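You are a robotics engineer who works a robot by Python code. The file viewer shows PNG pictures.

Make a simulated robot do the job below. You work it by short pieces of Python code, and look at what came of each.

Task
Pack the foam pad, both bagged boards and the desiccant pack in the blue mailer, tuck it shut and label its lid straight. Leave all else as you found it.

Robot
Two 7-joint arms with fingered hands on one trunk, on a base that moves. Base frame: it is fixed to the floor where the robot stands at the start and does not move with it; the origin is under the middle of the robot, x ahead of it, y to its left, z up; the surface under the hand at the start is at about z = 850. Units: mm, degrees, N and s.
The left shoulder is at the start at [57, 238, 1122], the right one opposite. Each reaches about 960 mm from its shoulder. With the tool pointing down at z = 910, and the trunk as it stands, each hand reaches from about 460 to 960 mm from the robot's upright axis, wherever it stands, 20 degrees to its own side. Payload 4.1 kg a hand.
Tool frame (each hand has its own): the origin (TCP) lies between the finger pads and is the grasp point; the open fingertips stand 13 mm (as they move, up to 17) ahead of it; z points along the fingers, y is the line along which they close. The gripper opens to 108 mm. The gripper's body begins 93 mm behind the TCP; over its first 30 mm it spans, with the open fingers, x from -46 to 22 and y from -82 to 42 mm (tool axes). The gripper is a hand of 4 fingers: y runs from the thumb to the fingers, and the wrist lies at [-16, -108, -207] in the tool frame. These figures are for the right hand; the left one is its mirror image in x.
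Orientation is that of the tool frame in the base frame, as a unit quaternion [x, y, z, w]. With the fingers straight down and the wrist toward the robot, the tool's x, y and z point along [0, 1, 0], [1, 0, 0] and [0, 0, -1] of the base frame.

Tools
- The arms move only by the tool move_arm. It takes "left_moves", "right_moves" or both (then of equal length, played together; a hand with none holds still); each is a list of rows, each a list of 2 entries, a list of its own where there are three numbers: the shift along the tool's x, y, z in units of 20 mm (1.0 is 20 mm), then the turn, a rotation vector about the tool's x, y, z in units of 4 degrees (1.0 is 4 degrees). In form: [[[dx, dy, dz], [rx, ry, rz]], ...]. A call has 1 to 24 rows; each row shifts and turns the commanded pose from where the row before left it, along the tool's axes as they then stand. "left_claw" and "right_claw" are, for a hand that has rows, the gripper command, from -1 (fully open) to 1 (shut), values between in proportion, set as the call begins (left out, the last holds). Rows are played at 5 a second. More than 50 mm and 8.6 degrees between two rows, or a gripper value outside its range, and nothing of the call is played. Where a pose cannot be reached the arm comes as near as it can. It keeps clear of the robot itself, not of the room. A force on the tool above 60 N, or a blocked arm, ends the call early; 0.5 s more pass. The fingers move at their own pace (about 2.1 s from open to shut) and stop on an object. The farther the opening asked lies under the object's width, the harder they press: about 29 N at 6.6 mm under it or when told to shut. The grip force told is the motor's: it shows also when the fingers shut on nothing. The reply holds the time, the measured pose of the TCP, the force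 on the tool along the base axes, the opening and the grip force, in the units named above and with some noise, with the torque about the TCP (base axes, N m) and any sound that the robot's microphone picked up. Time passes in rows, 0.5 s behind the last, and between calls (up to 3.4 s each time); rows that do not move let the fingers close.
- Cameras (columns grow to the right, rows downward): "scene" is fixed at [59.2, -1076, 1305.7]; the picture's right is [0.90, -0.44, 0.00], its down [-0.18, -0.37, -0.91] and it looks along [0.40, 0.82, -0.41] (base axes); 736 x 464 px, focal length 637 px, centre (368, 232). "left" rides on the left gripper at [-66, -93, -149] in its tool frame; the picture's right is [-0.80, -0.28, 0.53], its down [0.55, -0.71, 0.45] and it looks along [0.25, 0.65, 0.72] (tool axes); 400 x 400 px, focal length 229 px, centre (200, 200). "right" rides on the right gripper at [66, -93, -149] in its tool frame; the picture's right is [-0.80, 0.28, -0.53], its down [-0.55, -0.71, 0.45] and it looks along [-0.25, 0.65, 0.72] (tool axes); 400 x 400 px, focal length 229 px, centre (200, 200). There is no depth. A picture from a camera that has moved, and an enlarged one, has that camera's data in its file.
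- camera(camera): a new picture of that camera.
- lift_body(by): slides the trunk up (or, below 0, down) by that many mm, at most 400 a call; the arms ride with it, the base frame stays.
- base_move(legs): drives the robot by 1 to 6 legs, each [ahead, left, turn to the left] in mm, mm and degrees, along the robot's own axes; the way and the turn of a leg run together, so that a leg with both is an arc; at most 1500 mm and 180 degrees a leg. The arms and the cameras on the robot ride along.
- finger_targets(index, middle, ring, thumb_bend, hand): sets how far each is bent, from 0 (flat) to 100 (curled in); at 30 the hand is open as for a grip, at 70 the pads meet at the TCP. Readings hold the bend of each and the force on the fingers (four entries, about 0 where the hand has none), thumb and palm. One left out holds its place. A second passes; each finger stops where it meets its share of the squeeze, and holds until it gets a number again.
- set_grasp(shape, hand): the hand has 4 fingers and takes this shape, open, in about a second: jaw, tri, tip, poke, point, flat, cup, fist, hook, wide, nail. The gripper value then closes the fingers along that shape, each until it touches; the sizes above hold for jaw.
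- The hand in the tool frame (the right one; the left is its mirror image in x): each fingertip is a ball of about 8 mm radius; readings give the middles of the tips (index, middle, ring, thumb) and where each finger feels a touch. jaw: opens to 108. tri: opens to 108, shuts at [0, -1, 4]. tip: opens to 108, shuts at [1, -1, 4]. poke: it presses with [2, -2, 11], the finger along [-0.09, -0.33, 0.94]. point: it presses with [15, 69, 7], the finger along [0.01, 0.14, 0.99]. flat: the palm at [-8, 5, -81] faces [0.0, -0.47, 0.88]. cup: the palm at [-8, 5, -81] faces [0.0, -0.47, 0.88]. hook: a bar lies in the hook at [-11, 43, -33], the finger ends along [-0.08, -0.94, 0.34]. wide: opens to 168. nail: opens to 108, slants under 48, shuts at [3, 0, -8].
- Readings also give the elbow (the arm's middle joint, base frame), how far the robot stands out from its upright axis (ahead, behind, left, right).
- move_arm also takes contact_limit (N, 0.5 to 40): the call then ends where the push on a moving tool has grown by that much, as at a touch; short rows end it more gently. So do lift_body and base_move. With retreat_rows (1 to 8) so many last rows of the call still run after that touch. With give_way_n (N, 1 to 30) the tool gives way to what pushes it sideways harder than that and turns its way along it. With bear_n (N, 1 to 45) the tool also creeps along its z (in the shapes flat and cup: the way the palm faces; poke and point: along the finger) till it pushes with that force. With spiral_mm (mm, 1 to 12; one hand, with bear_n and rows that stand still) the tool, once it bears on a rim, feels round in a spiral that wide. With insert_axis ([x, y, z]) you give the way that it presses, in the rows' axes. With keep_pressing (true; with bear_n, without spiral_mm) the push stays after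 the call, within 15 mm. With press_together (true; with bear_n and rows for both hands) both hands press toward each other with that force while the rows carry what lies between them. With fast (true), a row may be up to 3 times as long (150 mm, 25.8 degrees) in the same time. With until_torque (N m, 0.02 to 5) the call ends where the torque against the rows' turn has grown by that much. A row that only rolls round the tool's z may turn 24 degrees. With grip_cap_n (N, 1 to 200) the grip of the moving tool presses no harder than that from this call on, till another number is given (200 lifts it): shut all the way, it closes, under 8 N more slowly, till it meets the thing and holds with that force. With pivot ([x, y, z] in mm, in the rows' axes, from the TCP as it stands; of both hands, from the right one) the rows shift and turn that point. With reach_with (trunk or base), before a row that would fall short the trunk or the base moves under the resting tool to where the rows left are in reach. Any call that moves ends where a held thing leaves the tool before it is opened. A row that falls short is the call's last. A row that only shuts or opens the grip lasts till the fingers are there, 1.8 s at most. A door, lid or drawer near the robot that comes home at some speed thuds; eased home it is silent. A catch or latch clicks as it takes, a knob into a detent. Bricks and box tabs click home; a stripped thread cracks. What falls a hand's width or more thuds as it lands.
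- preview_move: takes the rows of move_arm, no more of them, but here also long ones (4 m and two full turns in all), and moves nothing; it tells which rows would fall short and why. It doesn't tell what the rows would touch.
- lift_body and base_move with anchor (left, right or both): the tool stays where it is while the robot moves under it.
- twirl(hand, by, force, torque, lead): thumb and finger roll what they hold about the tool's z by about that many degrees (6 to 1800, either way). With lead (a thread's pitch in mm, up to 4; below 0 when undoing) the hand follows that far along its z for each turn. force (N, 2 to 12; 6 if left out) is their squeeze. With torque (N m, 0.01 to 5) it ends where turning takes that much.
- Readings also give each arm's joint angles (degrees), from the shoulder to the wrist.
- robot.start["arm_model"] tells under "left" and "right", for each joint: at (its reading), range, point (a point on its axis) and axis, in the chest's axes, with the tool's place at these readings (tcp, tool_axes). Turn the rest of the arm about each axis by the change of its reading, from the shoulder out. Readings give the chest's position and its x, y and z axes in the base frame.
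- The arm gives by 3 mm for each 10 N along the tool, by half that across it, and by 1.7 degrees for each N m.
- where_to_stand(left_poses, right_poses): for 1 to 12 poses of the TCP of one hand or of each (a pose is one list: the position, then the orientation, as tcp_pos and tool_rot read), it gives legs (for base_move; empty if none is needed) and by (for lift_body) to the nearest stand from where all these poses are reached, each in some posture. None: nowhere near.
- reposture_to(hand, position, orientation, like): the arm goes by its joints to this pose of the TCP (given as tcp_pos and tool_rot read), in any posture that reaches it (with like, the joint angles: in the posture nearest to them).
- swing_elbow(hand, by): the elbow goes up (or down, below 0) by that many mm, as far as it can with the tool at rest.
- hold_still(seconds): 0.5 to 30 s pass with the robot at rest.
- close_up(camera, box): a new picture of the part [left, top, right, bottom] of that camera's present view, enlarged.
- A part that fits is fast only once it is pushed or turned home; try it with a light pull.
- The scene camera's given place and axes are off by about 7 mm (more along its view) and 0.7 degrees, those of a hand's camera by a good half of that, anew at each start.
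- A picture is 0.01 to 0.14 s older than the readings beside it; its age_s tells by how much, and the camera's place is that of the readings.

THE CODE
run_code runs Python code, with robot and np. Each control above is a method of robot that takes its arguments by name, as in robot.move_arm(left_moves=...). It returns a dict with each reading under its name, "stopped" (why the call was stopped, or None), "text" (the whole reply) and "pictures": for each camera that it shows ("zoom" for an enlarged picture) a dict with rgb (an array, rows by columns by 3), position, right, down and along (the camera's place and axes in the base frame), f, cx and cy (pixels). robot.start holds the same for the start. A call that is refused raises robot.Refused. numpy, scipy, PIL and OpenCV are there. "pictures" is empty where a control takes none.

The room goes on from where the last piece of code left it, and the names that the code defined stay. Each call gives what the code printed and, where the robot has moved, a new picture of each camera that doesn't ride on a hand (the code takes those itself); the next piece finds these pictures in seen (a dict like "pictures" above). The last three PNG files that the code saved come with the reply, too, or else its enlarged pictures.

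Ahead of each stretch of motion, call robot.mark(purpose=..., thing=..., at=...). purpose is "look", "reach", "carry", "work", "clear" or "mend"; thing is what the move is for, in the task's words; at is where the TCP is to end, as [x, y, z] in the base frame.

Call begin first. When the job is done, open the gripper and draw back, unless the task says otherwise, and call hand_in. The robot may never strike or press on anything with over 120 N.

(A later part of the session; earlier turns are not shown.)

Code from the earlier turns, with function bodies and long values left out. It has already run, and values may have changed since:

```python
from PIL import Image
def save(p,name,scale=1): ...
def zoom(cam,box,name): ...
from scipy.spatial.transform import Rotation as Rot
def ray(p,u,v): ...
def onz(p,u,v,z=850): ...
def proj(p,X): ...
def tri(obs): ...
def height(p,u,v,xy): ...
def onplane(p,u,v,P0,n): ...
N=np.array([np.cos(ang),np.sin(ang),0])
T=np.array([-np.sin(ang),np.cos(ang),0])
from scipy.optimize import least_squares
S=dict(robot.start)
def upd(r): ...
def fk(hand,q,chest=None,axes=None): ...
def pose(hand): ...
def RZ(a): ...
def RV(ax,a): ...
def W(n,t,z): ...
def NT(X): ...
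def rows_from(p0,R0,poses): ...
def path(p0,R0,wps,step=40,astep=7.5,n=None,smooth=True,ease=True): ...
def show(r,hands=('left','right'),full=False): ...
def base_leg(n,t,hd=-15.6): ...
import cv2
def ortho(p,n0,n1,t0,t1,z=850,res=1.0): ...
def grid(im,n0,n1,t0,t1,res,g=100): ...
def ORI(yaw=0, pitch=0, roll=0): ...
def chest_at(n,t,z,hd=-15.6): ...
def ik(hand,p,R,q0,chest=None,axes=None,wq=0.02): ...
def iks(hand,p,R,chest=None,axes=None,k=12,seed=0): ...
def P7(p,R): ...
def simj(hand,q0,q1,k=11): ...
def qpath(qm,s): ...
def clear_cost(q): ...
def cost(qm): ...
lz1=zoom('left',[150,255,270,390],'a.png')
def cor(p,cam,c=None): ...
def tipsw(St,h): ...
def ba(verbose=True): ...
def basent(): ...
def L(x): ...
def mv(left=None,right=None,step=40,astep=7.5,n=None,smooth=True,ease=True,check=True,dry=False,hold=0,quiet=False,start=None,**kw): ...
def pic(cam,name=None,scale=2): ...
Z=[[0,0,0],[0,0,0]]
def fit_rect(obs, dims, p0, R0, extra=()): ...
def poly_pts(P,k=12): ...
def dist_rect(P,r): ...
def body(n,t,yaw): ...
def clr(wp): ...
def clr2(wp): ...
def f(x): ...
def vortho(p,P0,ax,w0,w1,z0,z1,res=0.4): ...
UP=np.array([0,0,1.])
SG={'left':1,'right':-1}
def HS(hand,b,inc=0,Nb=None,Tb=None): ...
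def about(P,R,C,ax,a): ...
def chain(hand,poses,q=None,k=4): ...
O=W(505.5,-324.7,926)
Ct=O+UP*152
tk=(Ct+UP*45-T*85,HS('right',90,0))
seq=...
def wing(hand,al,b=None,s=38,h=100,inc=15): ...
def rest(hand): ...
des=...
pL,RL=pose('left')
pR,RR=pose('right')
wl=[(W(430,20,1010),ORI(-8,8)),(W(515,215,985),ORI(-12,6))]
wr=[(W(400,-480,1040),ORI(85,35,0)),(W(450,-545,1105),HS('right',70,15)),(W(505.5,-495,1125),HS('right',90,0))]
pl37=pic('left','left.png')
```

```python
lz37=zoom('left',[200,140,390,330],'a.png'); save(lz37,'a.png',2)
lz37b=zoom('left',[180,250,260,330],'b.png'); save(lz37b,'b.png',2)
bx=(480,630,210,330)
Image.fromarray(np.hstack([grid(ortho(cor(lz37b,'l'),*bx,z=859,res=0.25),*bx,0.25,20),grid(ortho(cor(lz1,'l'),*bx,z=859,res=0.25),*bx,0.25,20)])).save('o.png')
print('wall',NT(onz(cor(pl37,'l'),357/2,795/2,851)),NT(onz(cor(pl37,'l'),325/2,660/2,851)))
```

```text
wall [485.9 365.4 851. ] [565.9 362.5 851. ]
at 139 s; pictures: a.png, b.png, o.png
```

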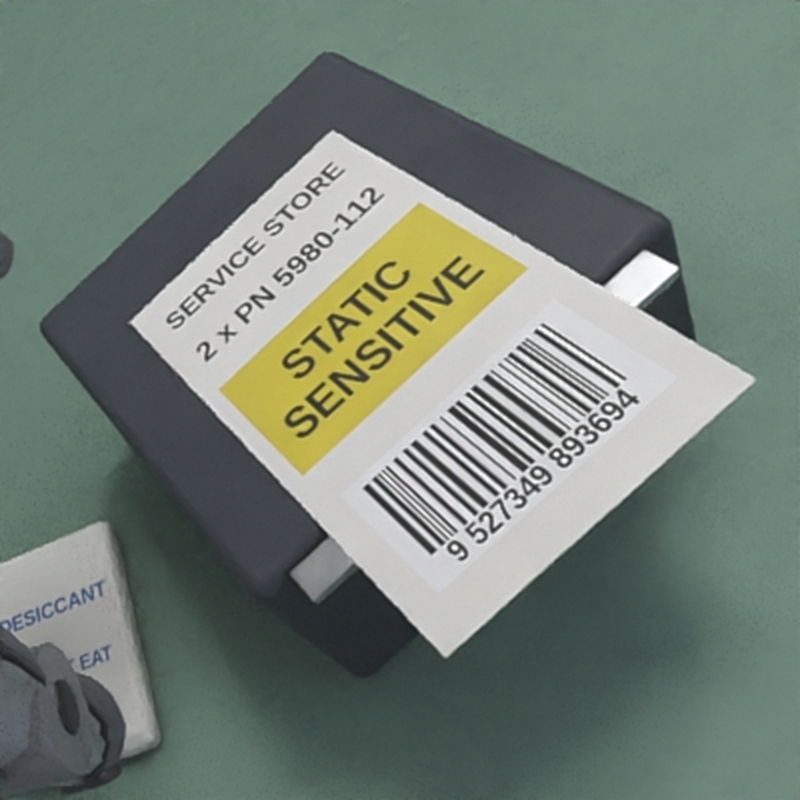

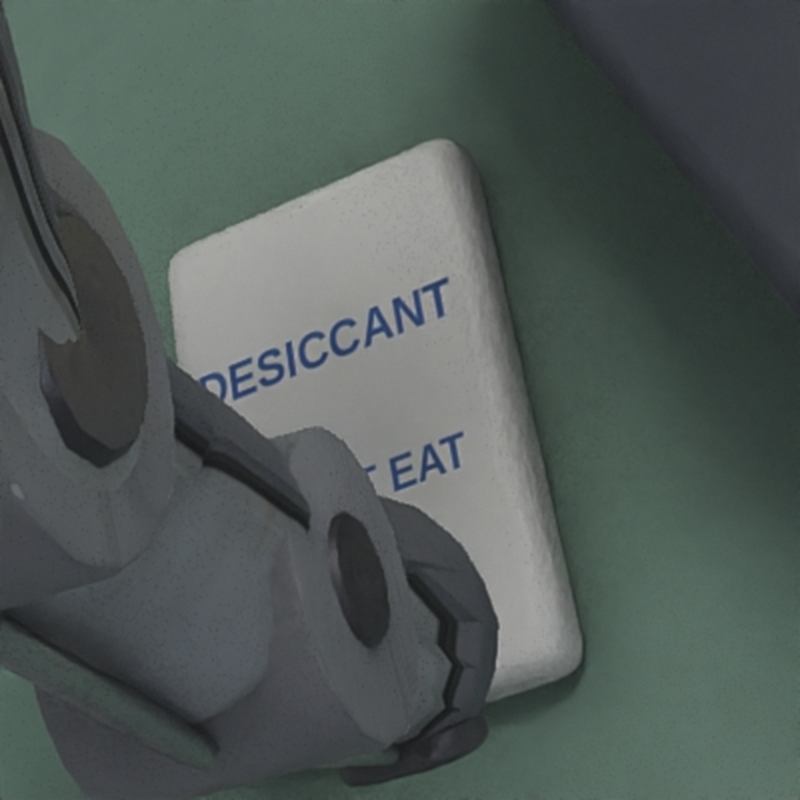

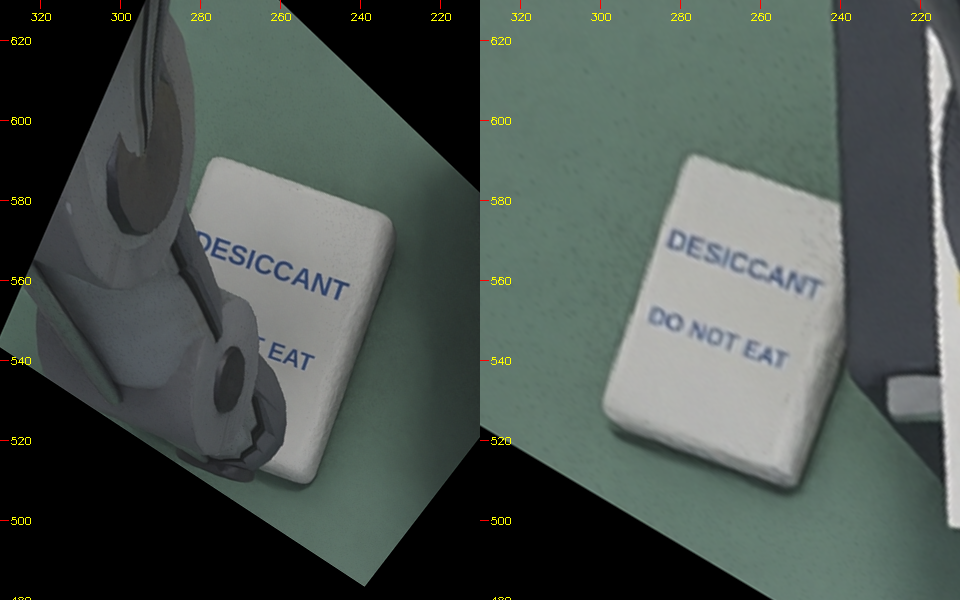

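```python
RD=ORI(-11,0,0); gd=(550.2,262.5)
r=mv(left=[(W(542,256,935),ORI(-11,2)),(W(*gd,876),RD)],step=25,left_claw=-0.57)
print(NT(tipsw(S,'left')),NT(fk('left',S['left_joint angles'])[2][5]))
p,R=pose('left'); assert np.linalg.norm(NT(p)[:2]-gd)<4
r=mv(left=[(W(*gd,860),RD)],n=3,ease=False,contact_limit=3); print(NT(tipsw(S,'left')))
if NT(tipsw(S,'left'))[:,2].min()<861:
    r=upd(robot.move_arm(left_moves=[Z]*6,left_claw=-0.14,grip_cap_n=5,bear_n=3)); show(r,['left']); print(NT(tipsw(S,'left')),S['left_fingertips'])
    print([l for l in r['text'].split('\n') if 'touch' in l])
pl38=pic('left','left.png')
```

```text
t 141.6 stopped: None
  > left joints allow a turn about the tool's z of: [40.0, -130.0]
left NT [550.7 262.  876.5] F(nt) [-0.1  0.6  0.1] w 85.7 gf 0.0 ff [0.0, 0.0, 0.1, 0.0, 0.0, 0.1] q [26.5, 43.2, 2.8, 72.9, 50.2, -68.6, -17.5] elb [ 123.8  177.5 1039.9]
[[598.5 243.8 872.6]
 [602.4 262.4 872.6]
 [605.2 279.1 876.4]
 [503.1 277.7 874.4]] [ 445.6  298.4 1084.3]
t 143.1 stopped: stopped in row 3 (left hand): the force on the tool changed by as much as was asked; the commanded pose now lies on the row's line, as far along as the tool got
  > left joints allow a turn about the tool's z of: [40.0, -130.0]
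  > stopped in row 3 (left hand): the force on the tool changed by as much as was asked; the commanded pose now lies on the row's line, as far along as the tool got
left NT [549.3 263.6 862.8] F(nt) [ 0.5  0.5 -0.1] w 85.6 gf 0.1 ff [0.1, 0.1, 0.0, 0.0, 0.1, 0.0] q [26.4, 42.7, 2.6, 71.2, 51.0, -67.4, -19.0] elb [ 125.7  176.  1034.5]
[[597.  245.2 858.9]
 [601.  263.7 858.7]
 [603.9 280.4 862.4]
 [501.8 279.6 860.7]]
t 145.8 stopped: None
  > left joints allow a turn about the tool's z of: [40.0, -130.0]
left NT [549.6 263.6 862.9] F(nt) [0.8 0.5 3.4] w 67.9 gf 5.2 ff [1.2, 3.5, 1.0, 0.0, 4.0, 0.0] q [26.4, 42.7, 2.6, 71.0, 50.9, -67.1, -19.1] elb [ 125.7  176.  1034.5]
[[587.4 246.3 859.3]
 [593.  264.2 858.7]
 [595.2 283.4 863.1]
 [509.3 275.6 859.4]] [[-9.6, 40.5, 3.7], [9.0, 42.5, 4.3], [28.3, 40.9, -0.2], [4.0, -41.8, 3.4]]
['left_touch: [[-7.7, 33.7, 4.1], [11.7, 39.3, 9.6], [23.9, 38.7, 3.6], [3.8, -35.3, 3.7]]']
at 146 s; pictures: scene, left.png
```

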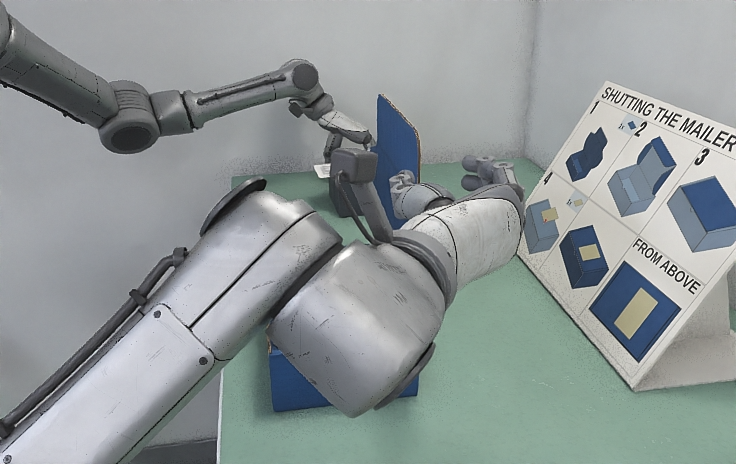

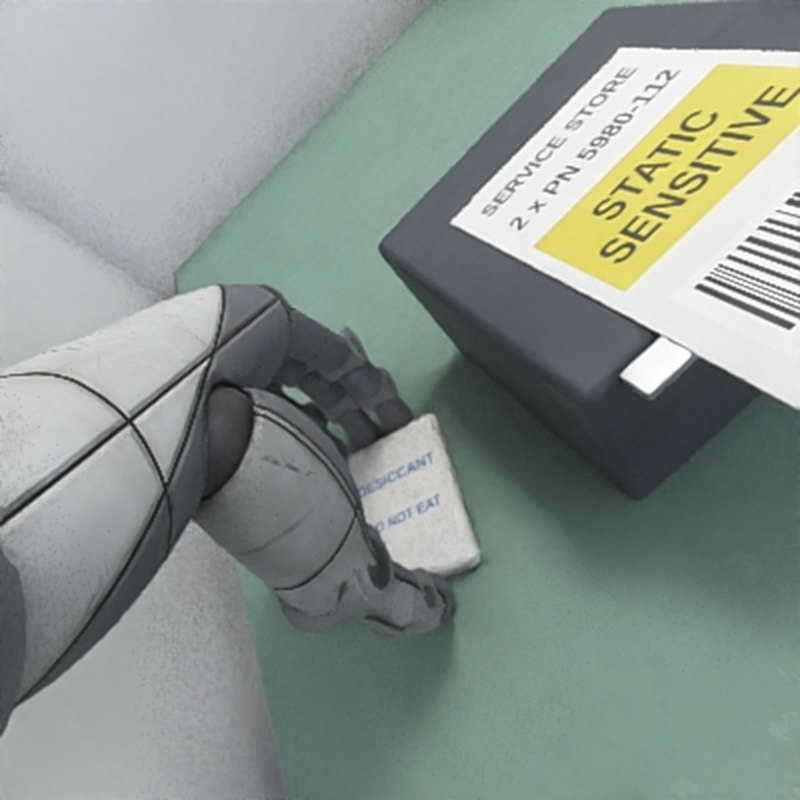

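```python
p,R=pose('left')
robot.mark(purpose='carry',thing='desiccant pack',at=L(W(425,-338,889)))
r=upd(robot.move_arm(left_moves=rows_from(p,R,[(p+[0,0,dz],R) for dz in (5,13,24,38,50)]))); show(r,['left']); print(S['left_fingertips'])
print([l for l in r['text'].split('\n') if 'touch' in l])
pl39=pic('left','left.png')
```

```text
t 147.2 stopped: None
  > left joints allow a turn about the tool's z of: [50.0, -140.0]
left NT [548.6 263.  911.7] F(nt) [ 0.6  0.4 -0.7] w 67.0 gf 5.0 ff [1.7, 2.0, 0.7, 0.0, 4.2, 0.0] q [27.3, 45.2, 3.6, 75.9, 51.7, -72.5, -15.6] elb [ 129.2  189.  1055.1]
[[-7.5, 40.0, 4.3], [9.0, 42.5, 4.3], [28.3, 40.9, -0.2], [4.0, -41.8, 3.4]]
['left_touch: [[-7.9, 33.9, 3.8], [10.3, 36.0, 4.0], [24.4, 38.0, 4.5], [3.8, -35.4, 3.3]]']
at 147 s; pictures: scene, left.png
```

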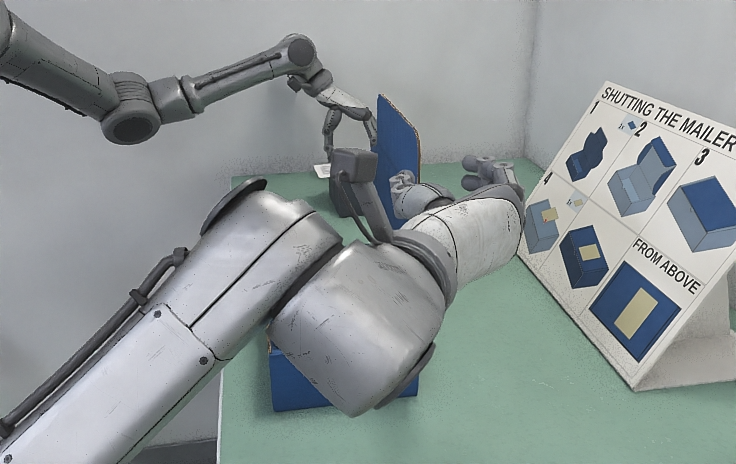

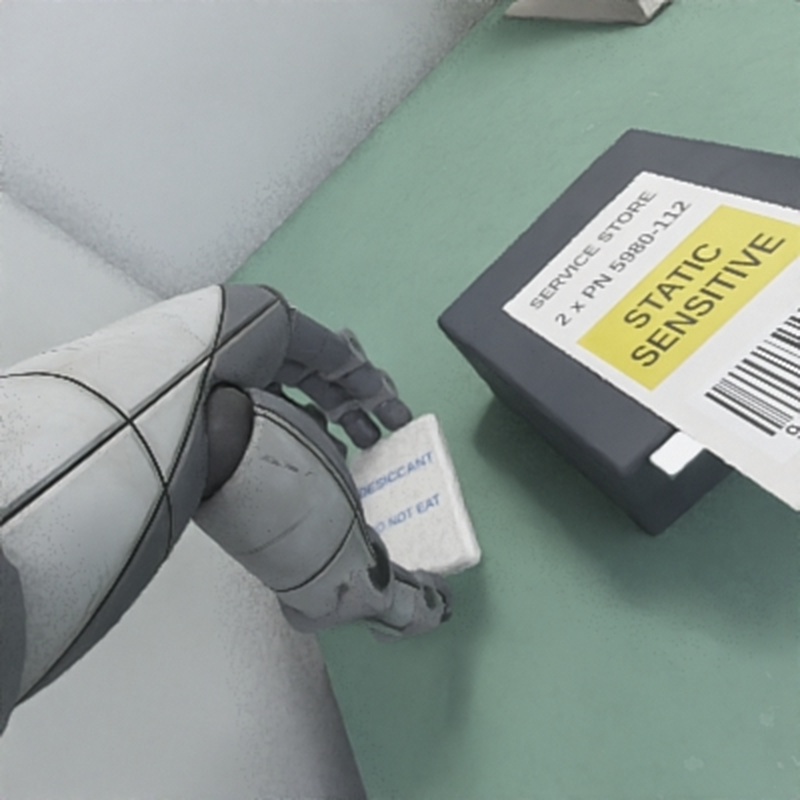

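```python
RD=ORI(4,2,0)
wl=[(W(490,245,958),ORI(-10,3)),(W(425,100,968),ORI(-5,6)),(W(412,-120,965),ORI(0,7)),(W(416,-290,958),ORI(3,5)),(W(421,-338,930),RD),(W(422,-340,900),RD)]
r=mv(left=wl,step=42)
print([l for l in r['text'].split('\n') if 'touch' in l])
r=mv(left=[(W(422,-340,886),RD)],n=3,ease=False,contact_limit=2); print(NT(tipsw(S,'left')))
pl40=pic('left','left.png')
```

```text
t 152.1 stopped: None
  > left joints allow a turn about the tool's z of: [270.0, -20.0]
left NT [ 421.3 -339.   902.1] F(nt) [ 0.2  0.1 -0.6] w 67.3 gf 4.8 ff [1.5, 2.4, 0.8, 0.1, 4.3, 0.0] q [37.8, 13.1, -60.3, 109.7, 1.7, -102.6, 74.4] elb [192.2 -35.2 977.8]
['left_touch: [[-8.5, 34.5, 4.6], [10.6, 35.4, 4.3], [23.7, 37.6, 4.9], [3.5, -35.5, 4.0]]']
t 153.4 stopped: stopped in row 3 (left hand): the force on the tool changed by as much as was asked; the commanded pose now lies on the row's line, as far along as the tool got
  > left joints allow a turn about the tool's z of: [270.0, -30.0]
  > stopped in row 3 (left hand): the force on the tool changed by as much as was asked; the commanded pose now lies on the row's line, as far along as the tool got
left NT [ 421.3 -339.   892.8] F(nt) [ 0.5 -0.6  2. ] w 67.3 gf 5.1 ff [1.5, 2.3, 1.4, 0.0, 4.8, 0.0] q [37.3, 12.9, -60.7, 108.6, 1.1, -101.9, 74.9] elb [188.6 -36.9 973.5]
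[[ 461.3 -345.   889.2]
 [ 463.2 -327.   889.7]
 [ 459.  -309.2  893.1]
 [ 379.4 -337.9  888.2]]
at 153 s; pictures: scene, left.png
```

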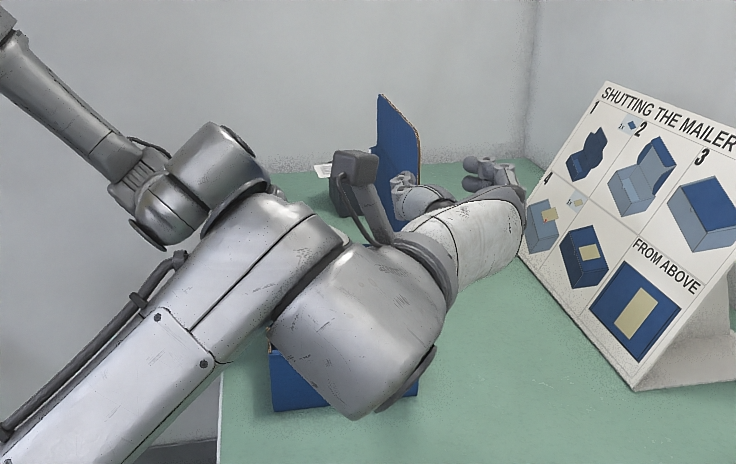

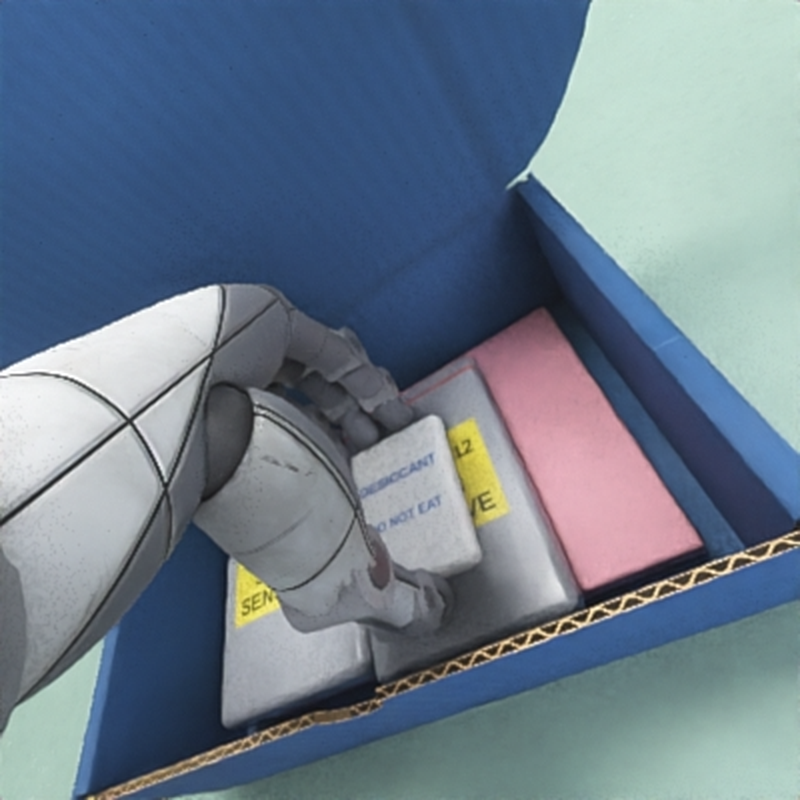

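```python
p,R=pose('left')
robot.mark(purpose='clear',thing='desiccant pack',at=L(W(405,-290,985)))
rows=[Z,Z]+rows_from(p,R,[(p+W(0,0,10),R),(p+W(-3,3,35),R),(p+W(-9,18,68),ORI(2,6)),(W(405,-290,985),ORI(-3,10))])
r=upd(robot.move_arm(left_moves=rows,left_claw=-0.5)); show(r,['left'])
pl41=pic('left','left.png'); pr41=pic('right','right.png')
lz41=zoom('left',[200,30,400,230],'a.png'); save(lz41,'a.png',2)
```

```text
t 155.9 stopped: None
  > left joints allow a turn about the tool's z of: [280.0, -30.0]
left NT [ 403.  -291.3  982.3] F(nt) [-0.8 -0.4 -0.1] w 79.8 gf 0.1 ff [0.0, 0.0, 0.1, 0.0, 0.1, 0.0] q [37.9, 20.8, -58.2, 127.0, -0.5, -106.4, 68.4] elb [194.4  14.8 992.6]
at 156 s; pictures: scene, left.png, right.png, a.png
```

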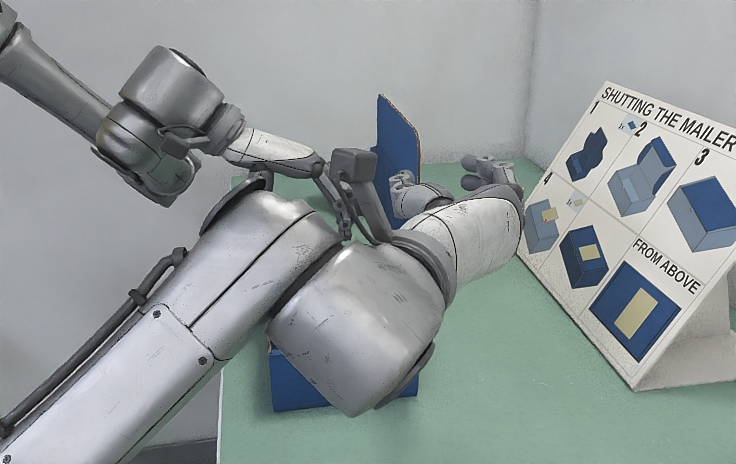

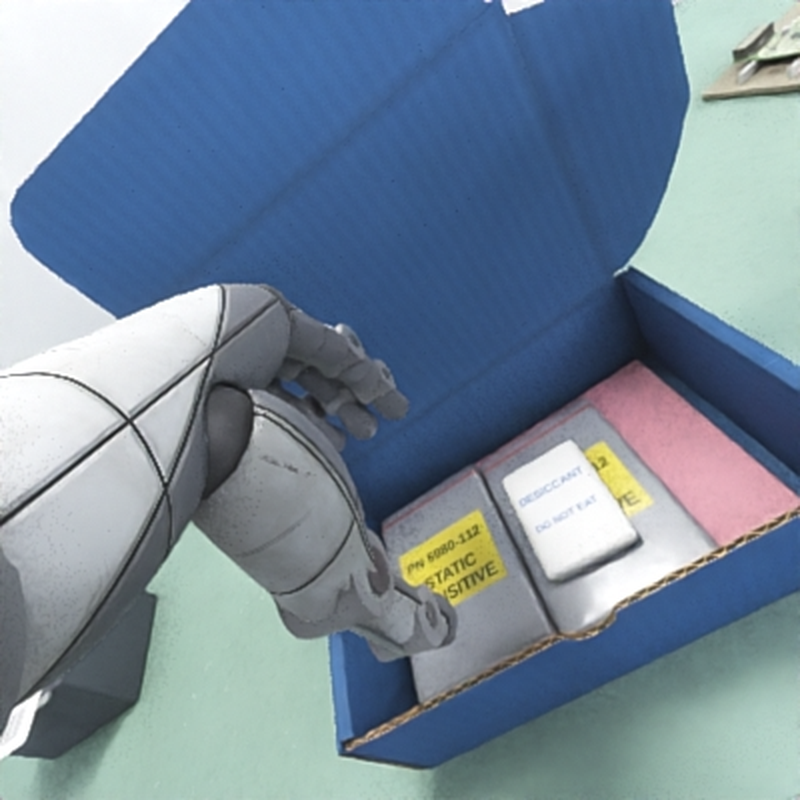

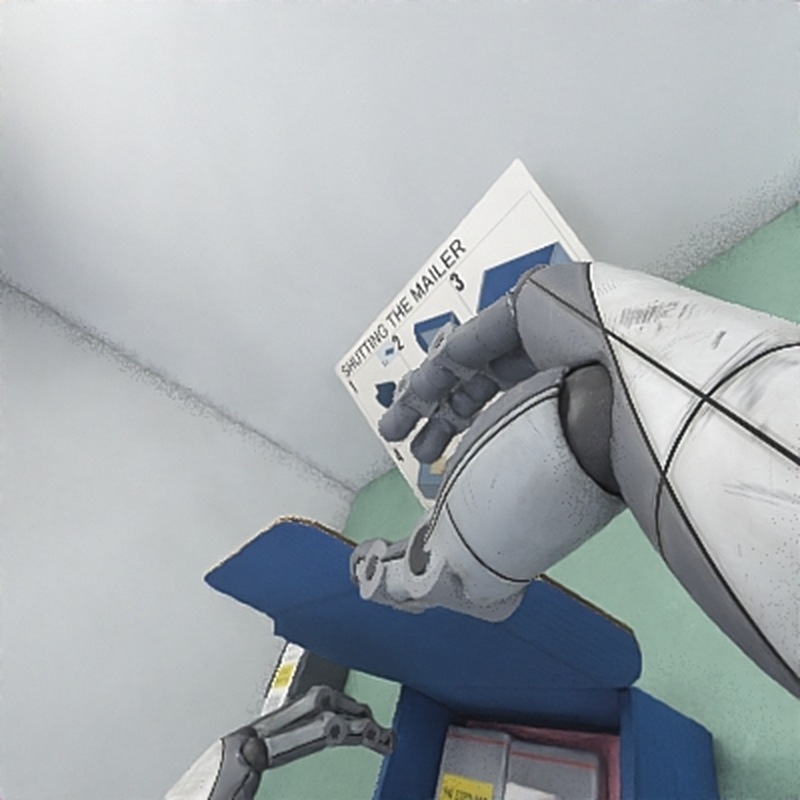

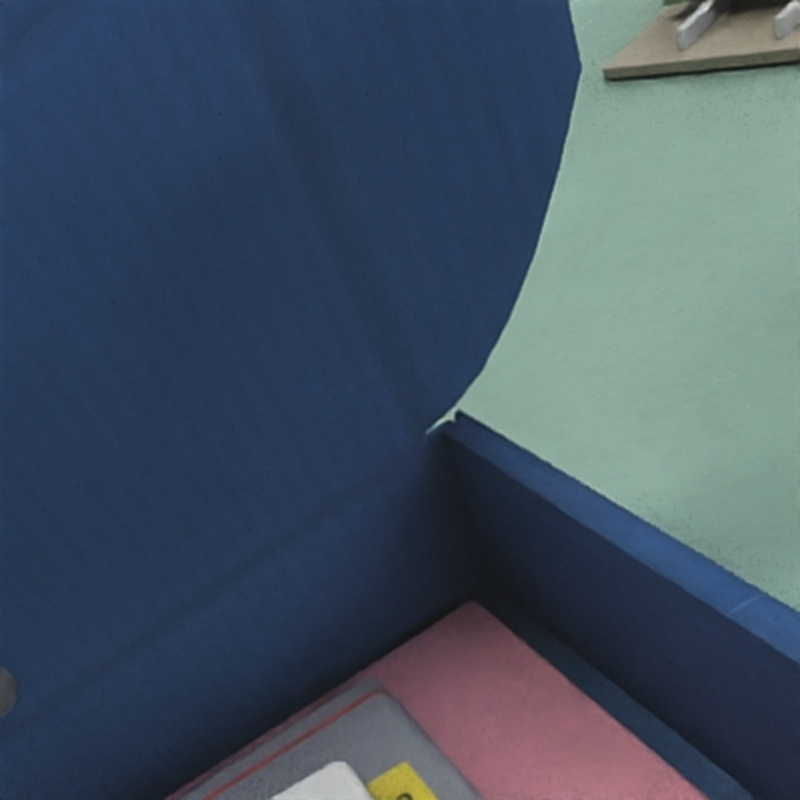

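```python
BX=dict(n=506.0,t=-324.7,yaw=0.0,th=0.0,aL=0.0,aR=0.0,g=0.0)
def bframe(B):
    Q=RZ(B['yaw']); return W(B['n'],B['t'],926),Q.apply(N),Q.apply(T)
def lidpt(B,lat,h,w=0):
    O_,Nb,Tb=bframe(B); th=np.radians(B['th']); up=UP*np.cos(th)-Nb*np.sin(th); fw=-Nb*np.cos(th)-UP*np.sin(th)
    return O_+Tb*lat+up*h+fw*w
def wingpt(B,sg,s,h,off=0):
    a=np.radians(B['aL'] if sg>0 else B['aR']); return lidpt(B,sg*(112.5+s*np.cos(a)+off*np.sin(a)),h,s*np.sin(a)-off*np.cos(a))
def tuckpt(B,lat,s,off=0):
    g=np.radians(B['g']); return lidpt(B,lat,152+s*np.cos(g)+off*np.sin(g),s*np.sin(g)-off*np.cos(g))
def boxpt(B,d,lat,z):
    O_,Nb,Tb=bframe(B); return O_-Nb*d+Tb*lat+UP*(z-926)
WING=[(0,2),(12,4),(22,10),(33,21),(45,37),(55,52),(63.5,67),(63.5,123),(0,146)]
TUCK=[(-107,0),(-107,47),(-104,57),(-97,64),(-87,67),(87,67),(97,64),(104,57),(107,47),(107,0)]
def wires(B):
    Ls=[]
    for z in (851,925): Ls.append([boxpt(B,d,l,z) for d,l in [(-1.5,124),(159.5,124),(159.5,-124),(-1.5,-124),(-1.5,124)]])
    Ls.append([boxpt(B,d,l,925) for d,l in [(1.5,115.5),(156.5,115.5),(156.5,-115.5),(1.5,-115.5)]])
    for d,l in [(-1.5,124),(159.5,124),(159.5,-124),(-1.5,-124)]: Ls.append([boxpt(B,d,l,851),boxpt(B,d,l,925)])
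    Ls.append([lidpt(B,l,h) for l,h in [(112.5,0),(112.5,152),(-112.5,152),(-112.5,0),(112.5,0)]])
    for sg in(1,-1): Ls.append([wingpt(B,sg,s,h) for s,h in WING])
    Ls.append([tuckpt(B,l,s) for l,s in TUCK]); return Ls
def overlay(p,cam,B=None,name=None,scale=2,gain=1.3):
    B=BX if B is None else B; q=cor(p,cam)
    im=cv2.resize(np.clip(np.asarray(p['rgb'])*gain,0,255).astype(np.uint8),None,fx=scale,fy=scale,interpolation=cv2.INTER_CUBIC)
    for Lx in wires(B):
        for a_,b_ in zip(Lx[:-1],Lx[1:]):
            P=np.linspace(a_,b_,max(2,int(np.linalg.norm(a_-b_)/4))); P=P[(P-q['position'])@q['along']>20]
            for u,v in proj(q,P)*scale:
                if -5<u<3000 and -5<v<3000: cv2.circle(im,(int(u),int(v)),1,(255,60,40),-1)
    if name: Image.fromarray(im).save(name)
    return im
def fitbox(obs,keys):
    def res(x):
        B=dict(BX); B.update(zip(keys,x)); out=[]
        for p,cam,u,v,fn in obs:
            q=cor(p,cam); P=fn(B); out+=list((proj(q,P)-[u,v])/q['f']*np.linalg.norm(P-q['position']))
        return np.array(out)
    s=least_squares(res,[BX[k] for k in keys],loss='soft_l1'); BX.update({k:float(v) for k,v in zip(keys,s.x)}); print({k:round(v,1) for k,v in BX.items()},s.fun)
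overlay(pl41,'l',name='a.png'); overlay(pr41,'r',name='b.png'); overlay(seen['scene'],'s',name='c.png',scale=1.5)
```

```text
at 156 s; pictures: a.png, b.png, c.png
```

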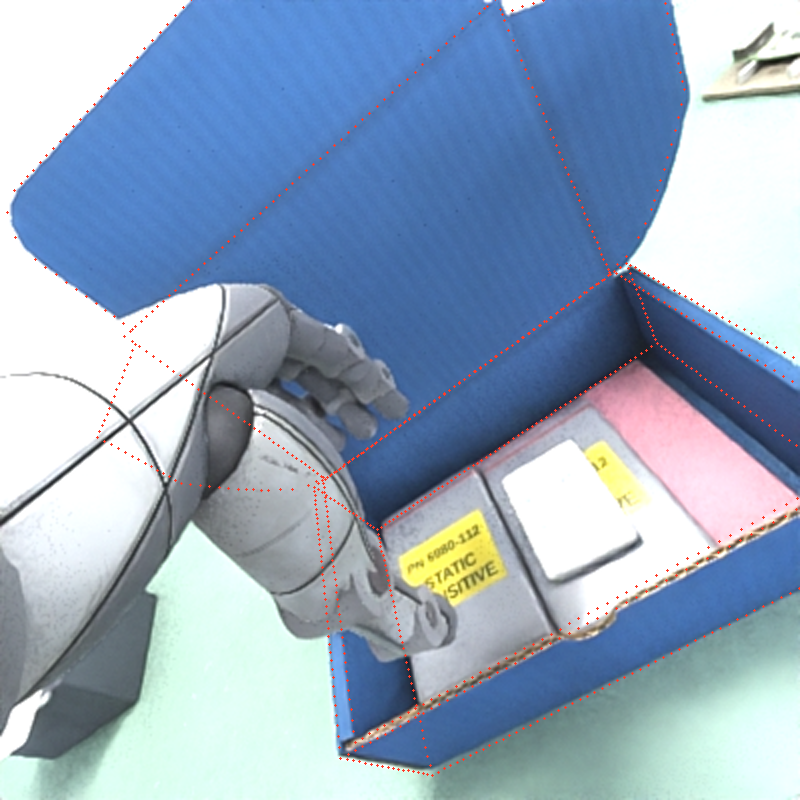

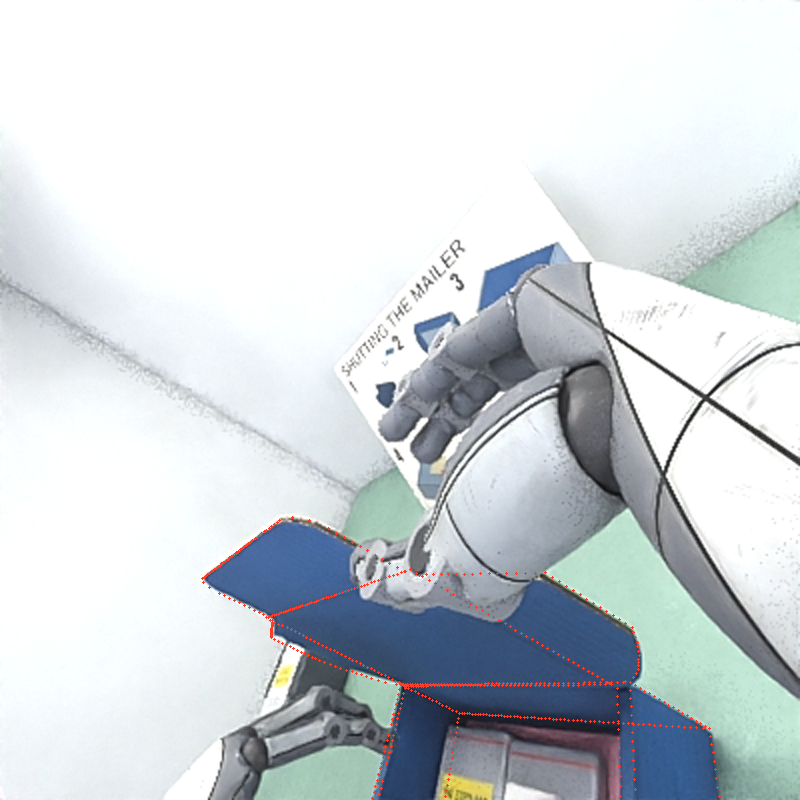

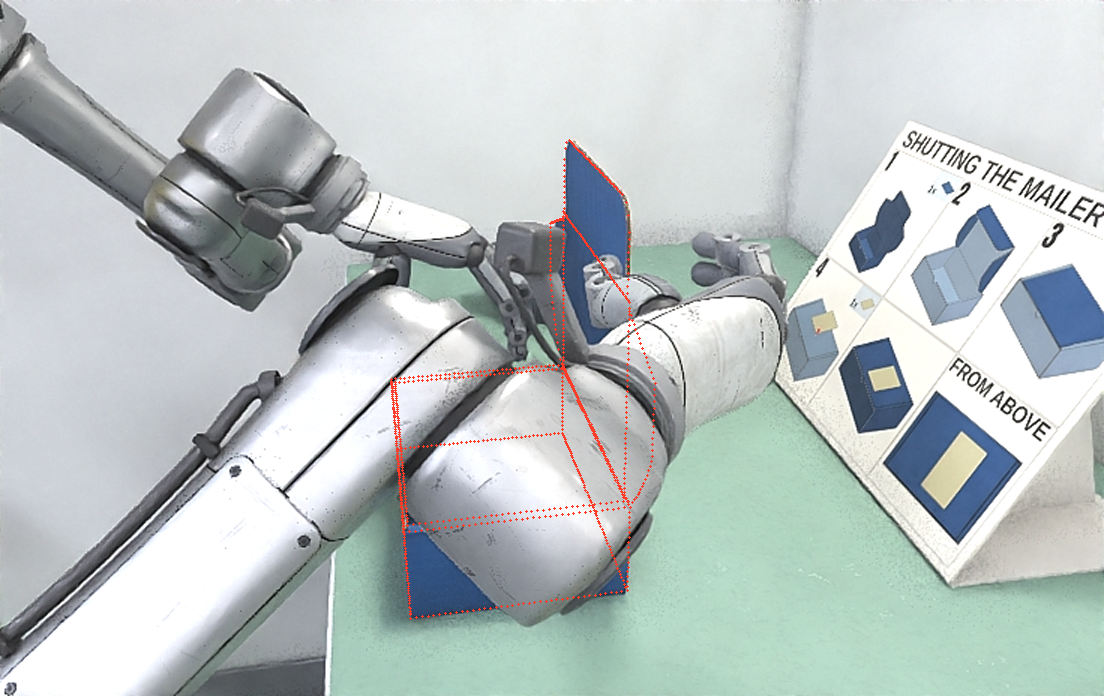

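```python
O,Nb,Tb=bframe(BX)
RLw=HS('left',90,15); PLw=wingpt(BX,1,38,100)
robot.mark(purpose='reach',thing='blue mailer side flap',at=L(PLw))
wl=[(W(400,-170,1015),ORI(-25,25,-10)),(W(445,-95,1040),HS('left',65,35)),(PLw+T*55+UP*14,RLw)]
r=mv(left=wl,left_claw=0.2)
pl42=pic('left','left.png'); overlay(pl42,'l',name='left.png')
```

```text
t 160.7 stopped: None
  > left joints allow a turn about the tool's z of: [130.0, -180.0]
left NT [ 507.9 -118.4 1041.2] F(nt) [-0.9 -0.4  0.8] w 43.6 gf 0.1 ff [0.0, 0.0, 0.1, 0.1, 0.0, 0.1] q [20.4, 51.9, -21.0, 110.9, 89.4, -30.1, 49.3] elb [  80.9  216.8 1054.5]
at 161 s; pictures: scene, left.png
```

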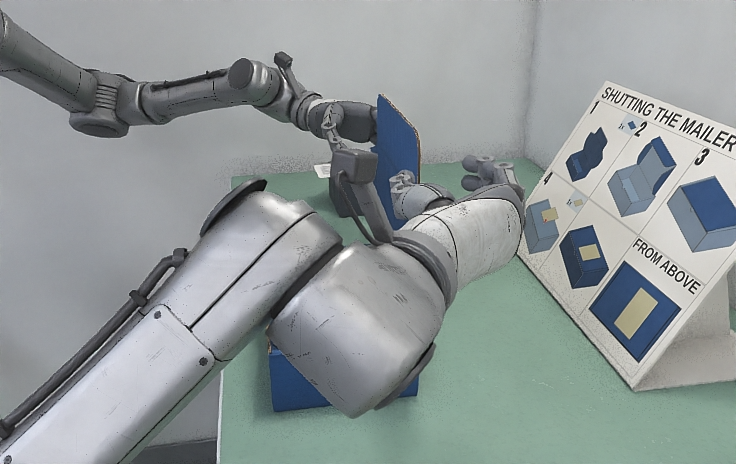

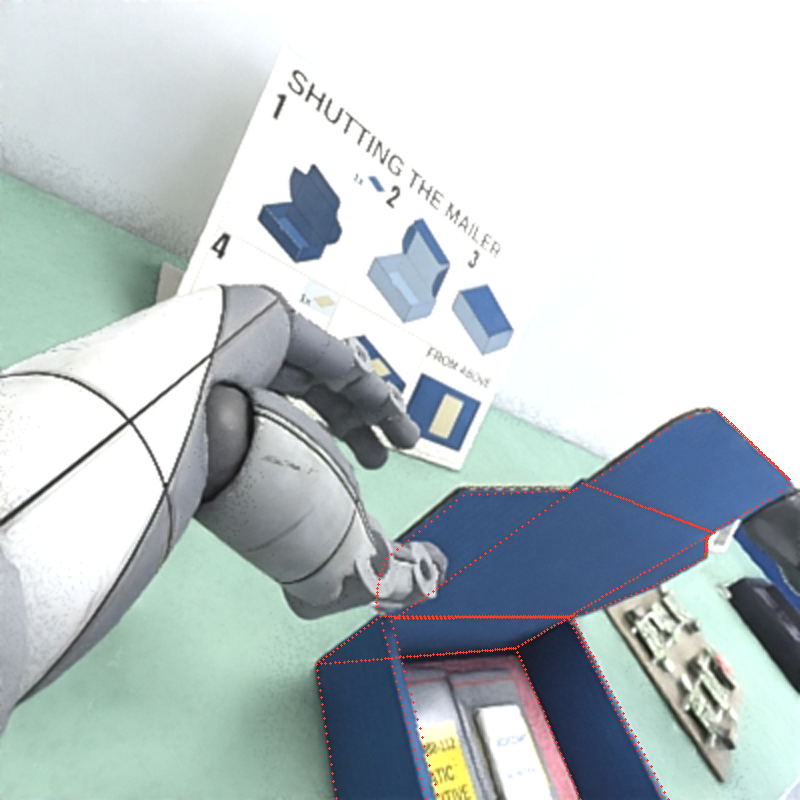

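```python
PRt=tuckpt(BX,-93,48); RRt=HS('right',90,0)
r=mv(left=[(PLw,RLw)],right=[(PRt,RRt)],step=22)
r=upd(robot.move_arm(left_moves=[Z],right_moves=[Z],left_claw=1,right_claw=1,grip_cap_n=9)); show(r)
print(S['left_fingertips'],S['right_fingertips'],[l for l in r['text'].split('\n') if 'touch' in l])
Ct=lidpt(BX,0,152)
def arc(P,R,C,ax,angs): return [about(P,R,C,ax,a) for a in angs]
p,R=pose('right')
rows=rows_from(p,R,arc(p,R,Ct,-Tb,np.linspace(0,102,18)[1:])); print(robot.preview_move(right_moves=rows)['text'])
pl43=pic('left'); overlay(pl43,'l',name='left.png'); pr43=pic('right'); overlay(pr43,'r',name='right.png')
```

```text
t 162.3 stopped: None
  > left joints allow a turn about the tool's z of: [10.0, -170.0]
  > right joints allow a turn about the tool's z of: [170.0, -200.0]
left NT [ 505.4 -175.9 1026.1] F(nt) [ 0.9  0.4 -0.4] w 43.6 gf 0.0 ff [0.0, 0.0, 0.0, 0.0, 0.0, 0.0] q [21.2, 45.6, -26.0, 112.8, 73.1, -28.7, 60.1] elb [  90.2  187.5 1022.4]
right NT [ 504.4 -417.4 1125.3] F(nt) [-0.7 -0.5 -0.8] w 43.8 gf 0.1 ff [0.0, 0.0, 0.1, 0.1, 0.1, 0.1] q [20.0, 28.3, -8.1, 116.8, 73.8, -42.4, 63.2] elb [  97.  -712.1  963.6]
t 165.6 stopped: None
  > left joints allow a turn about the tool's z of: [10.0, -170.0]
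  > right joints allow a turn about the tool's z of: [170.0, -200.0]
left NT [ 505.7 -175.9 1026. ] F(nt) [0.1 0.  0.6] w 0.0 gf 9.0 ff [3.8, 3.3, 0.2, 0.1, 7.2, 0.1] q [21.2, 45.5, -26.0, 112.8, 73.1, -28.7, 60.1] elb [  90.2  187.5 1022.4]
right NT [ 504.7 -417.6 1125.1] F(nt) [ 0.4  0.2 -0.3] w 0.6 gf 8.6 ff [3.0, 2.5, 2.2, 0.0, 7.4, 0.0] q [20.0, 28.3, -8.1, 116.8, 73.8, -42.3, 63.1] elb [  97.  -712.1  963.6]
[[-8.0, 5.1, 3.3], [10.0, 5.1, 4.1], [28.4, 7.1, -0.2], [-0.8, -10.4, 3.8]] [[7.8, 3.1, 3.1], [-9.1, 3.2, 4.1], [-28.1, 2.5, 1.4], [1.2, -11.8, 3.0]] ['left_touch: [[-7.9, -1.5, 3.9], [9.3, -1.1, 4.6], -, [-0.6, -4.3, 2.7]]', 'right_touch: [[7.3, -2.4, 2.9], [-9.1, -3.1, 4.3], [-27.6, -3.1, 1.4], [-0.4, -6.1, 2.0]]']
every row is in reach
right fingertips at the last pose, as now bent (base frame): [[324.0, -521.0, 1069.0], [340.0, -524.0, 1072.0], [357.0, -532.0, 1076.0], [333.0, -523.0, 1056.0]]
at 166 s; pictures: scene, left.png, right.png
```

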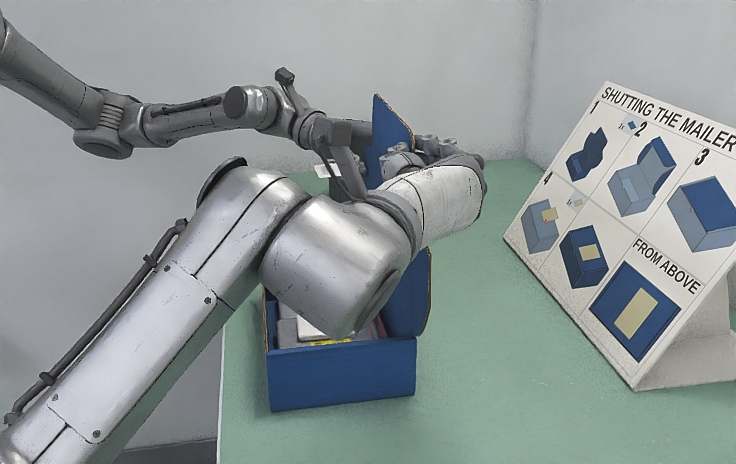

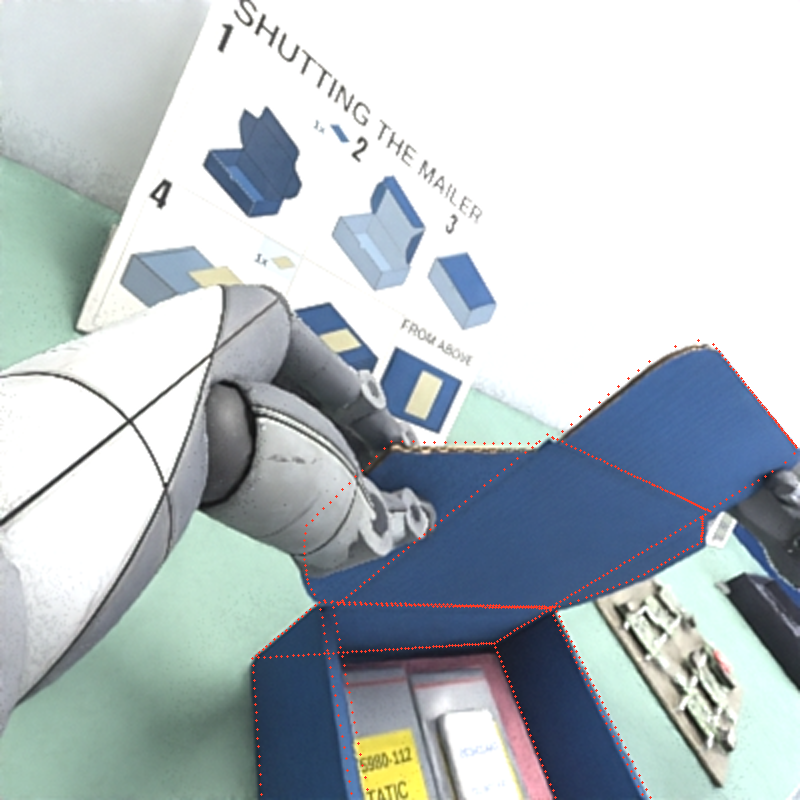

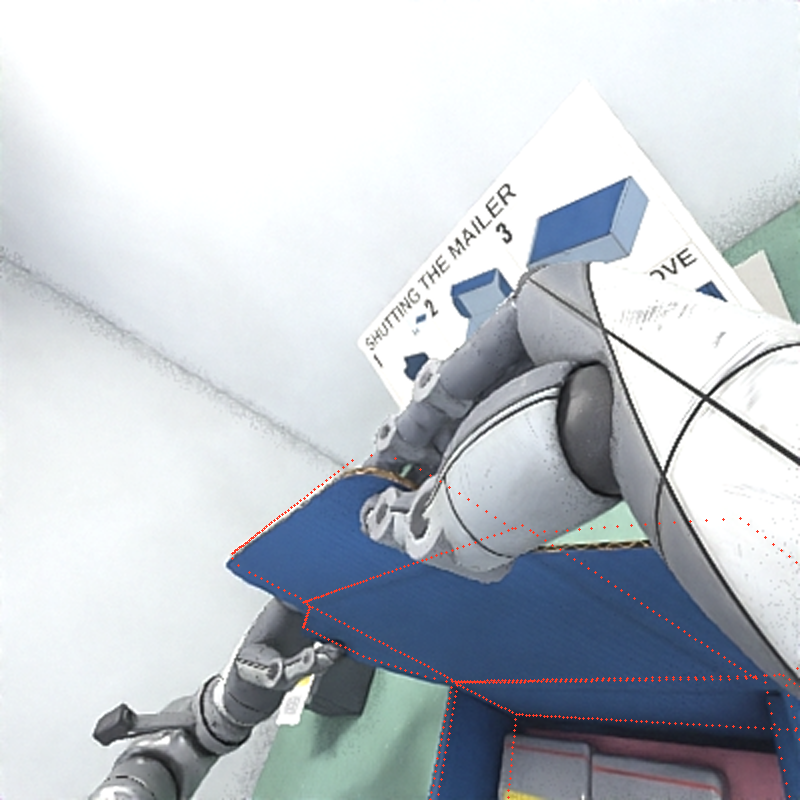

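```python
BX.update(n=501.7,yaw=-0.7); O,Nb,Tb=bframe(BX)
p,R=pose('right'); Ct=p+R.apply([0,-4.5,0]); Ct[2]=1078
angs=np.interp(np.arange(1,19),[0,2,16,18],[0,8,95,102])
poses=arc(p,R,Ct,-Tb,angs)
robot.mark(purpose='work',thing='blue mailer tuck flap',at=L(poses[-1][0]))
r=upd(robot.move_arm(right_moves=rows_from(p,R,poses))); show(r); print(r['right_torque'],r['left_torque'])
print(S['left_fingertips'],S['right_fingertips'],[l for l in r['text'].split('\n') if 'touch' in l])
BX['g']=102
pl44=pic('left'); overlay(pl44,'l',name='left.png',gain=1); pr44=pic('right'); overlay(pr44,'r',name='right.png',gain=1)
```

```text
t 169.7 stopped: None
  > right joints allow a turn about the tool's z of: [80.0, -100.0]
left NT [ 505.3 -175.5 1026. ] F(nt) [ 0.2 -0.4 -0.4] w 0.0 gf 9.2 ff [1.9, 3.7, 1.2, 0.0, 6.7, 0.0] q [21.2, 45.5, -26.1, 112.7, 73.2, -28.6, 59.9] elb [  90.2  187.5 1022.4]
right NT [ 451.6 -417.3 1077. ] F(nt) [-0.6  1.6  8.1] w 0.3 gf 8.9 ff [6.3, 2.7, 3.6, 0.1, 4.1, 0.0] q [27.6, 10.8, 15.4, 80.1, 133.7, -92.6, -79.8] elb [ 147.6 -607.9  950.1]
[0.0, -0.09, -0.01] [-0.04, -0.07, -0.04]
[[-9.0, 4.3, 3.0], [10.0, 5.1, 4.1], [28.4, 7.1, -0.2], [-0.8, -10.4, 2.4]] [[7.7, 5.7, 5.1], [-9.0, 5.5, 3.5], [-26.8, 2.0, 1.1], [1.2, -10.1, 2.9]] ['left_touch: [[-8.2, -1.6, 4.4], [10.8, 0.7, 3.8], [27.9, 0.6, 0.7], [0.3, -3.9, 2.5]]', 'right_touch: [[7.6, 1.1, 4.3], [-9.1, -0.5, 3.6], [-25.3, -3.1, 0.5], [-0.3, -2.5, 2.9]]']
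at 170 s; pictures: scene, left.png, right.png
```

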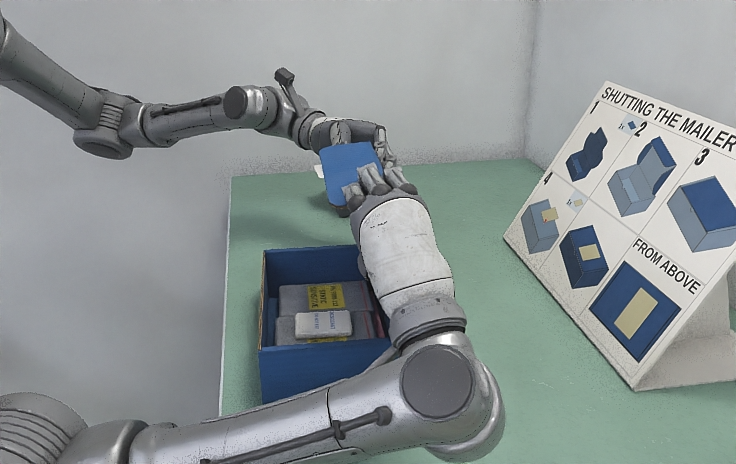

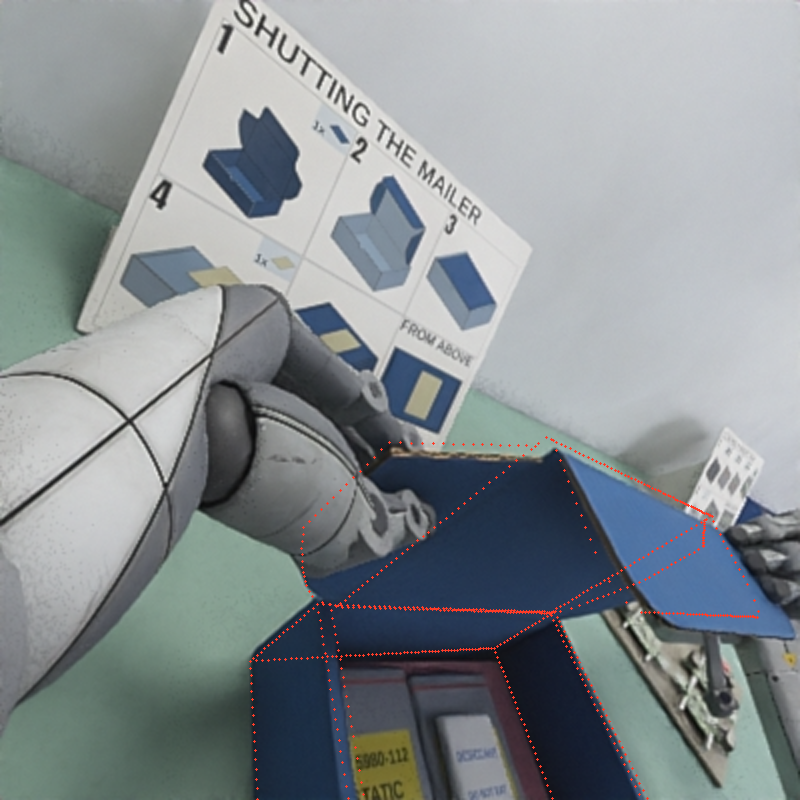

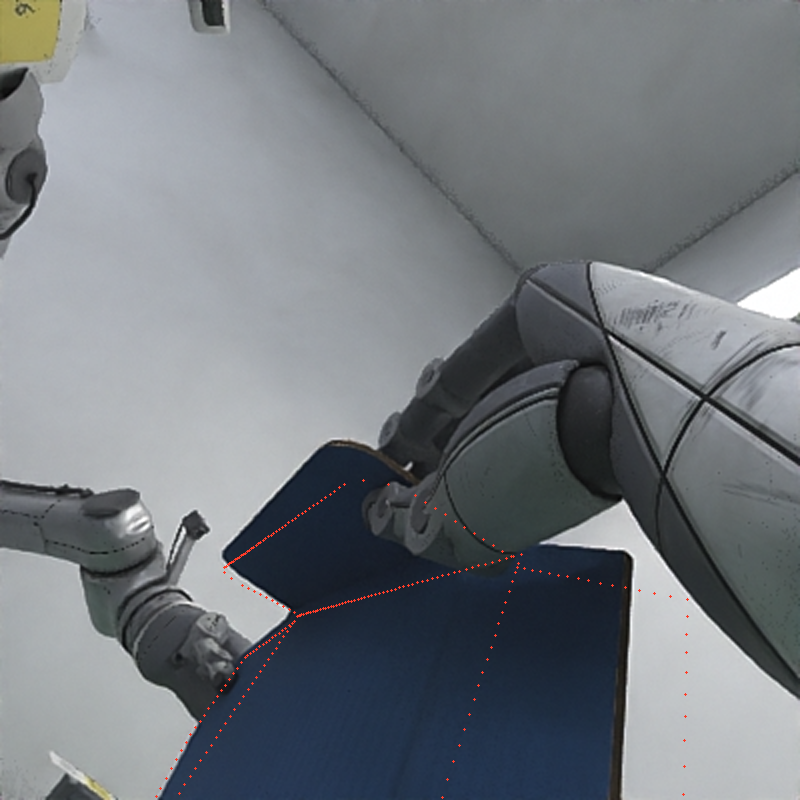

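```python
zd=zoom('scene',[240,120,440,420],'c.png'); sc=seen['scene']
obs=[(pl44,'l',553/2,452/2,lambda B:lidpt(B,112.5,152)),(pl44,'l',392/2,452/2,lambda B:wingpt(B,1,63.5,123)),(pl44,'l',252/2,660/2,lambda B:boxpt(B,-1.5,124,851)),
(pr44,'r',297/2,613/2,lambda B:lidpt(B,112.5,152)),(pr44,'r',628/2,553/2,lambda B:wingpt(B,-1,63.5,123)),(pr44,'r',223/2,557/2,lambda B:tuckpt(B,101,61)),
(sc,'s',259,351,lambda B:boxpt(B,159.5,-124,925)),(sc,'s',263,251,lambda B:boxpt(B,159.5,124,925)),(sc,'s',262,403,lambda B:boxpt(B,159.5,-124,851)),(sc,'s',320,150,lambda B:tuckpt(B,101,61))]
fitbox(obs,['n','t','yaw','th','g','aL','aR'])
overlay(pl44,'l',name='left.png',gain=1); overlay(zd,'s',name='c.png',gain=1,scale=1.5)
```

```text
{'n': 500.7, 't': -324.5, 'yaw': -3.1, 'th': 4.3, 'aL': 1.2, 'aR': 1.2, 'g': 90.1} [ 0.4 -0.  -0.5  0.1 -1.5 -4.5 -6.7 -2.6  0.7 -1.   0.4  0.7 -1.5  0.4
 -1.6 -1.3  0.8  6.   2.2 -0.4]
at 170 s; pictures: left.png, c.png
```

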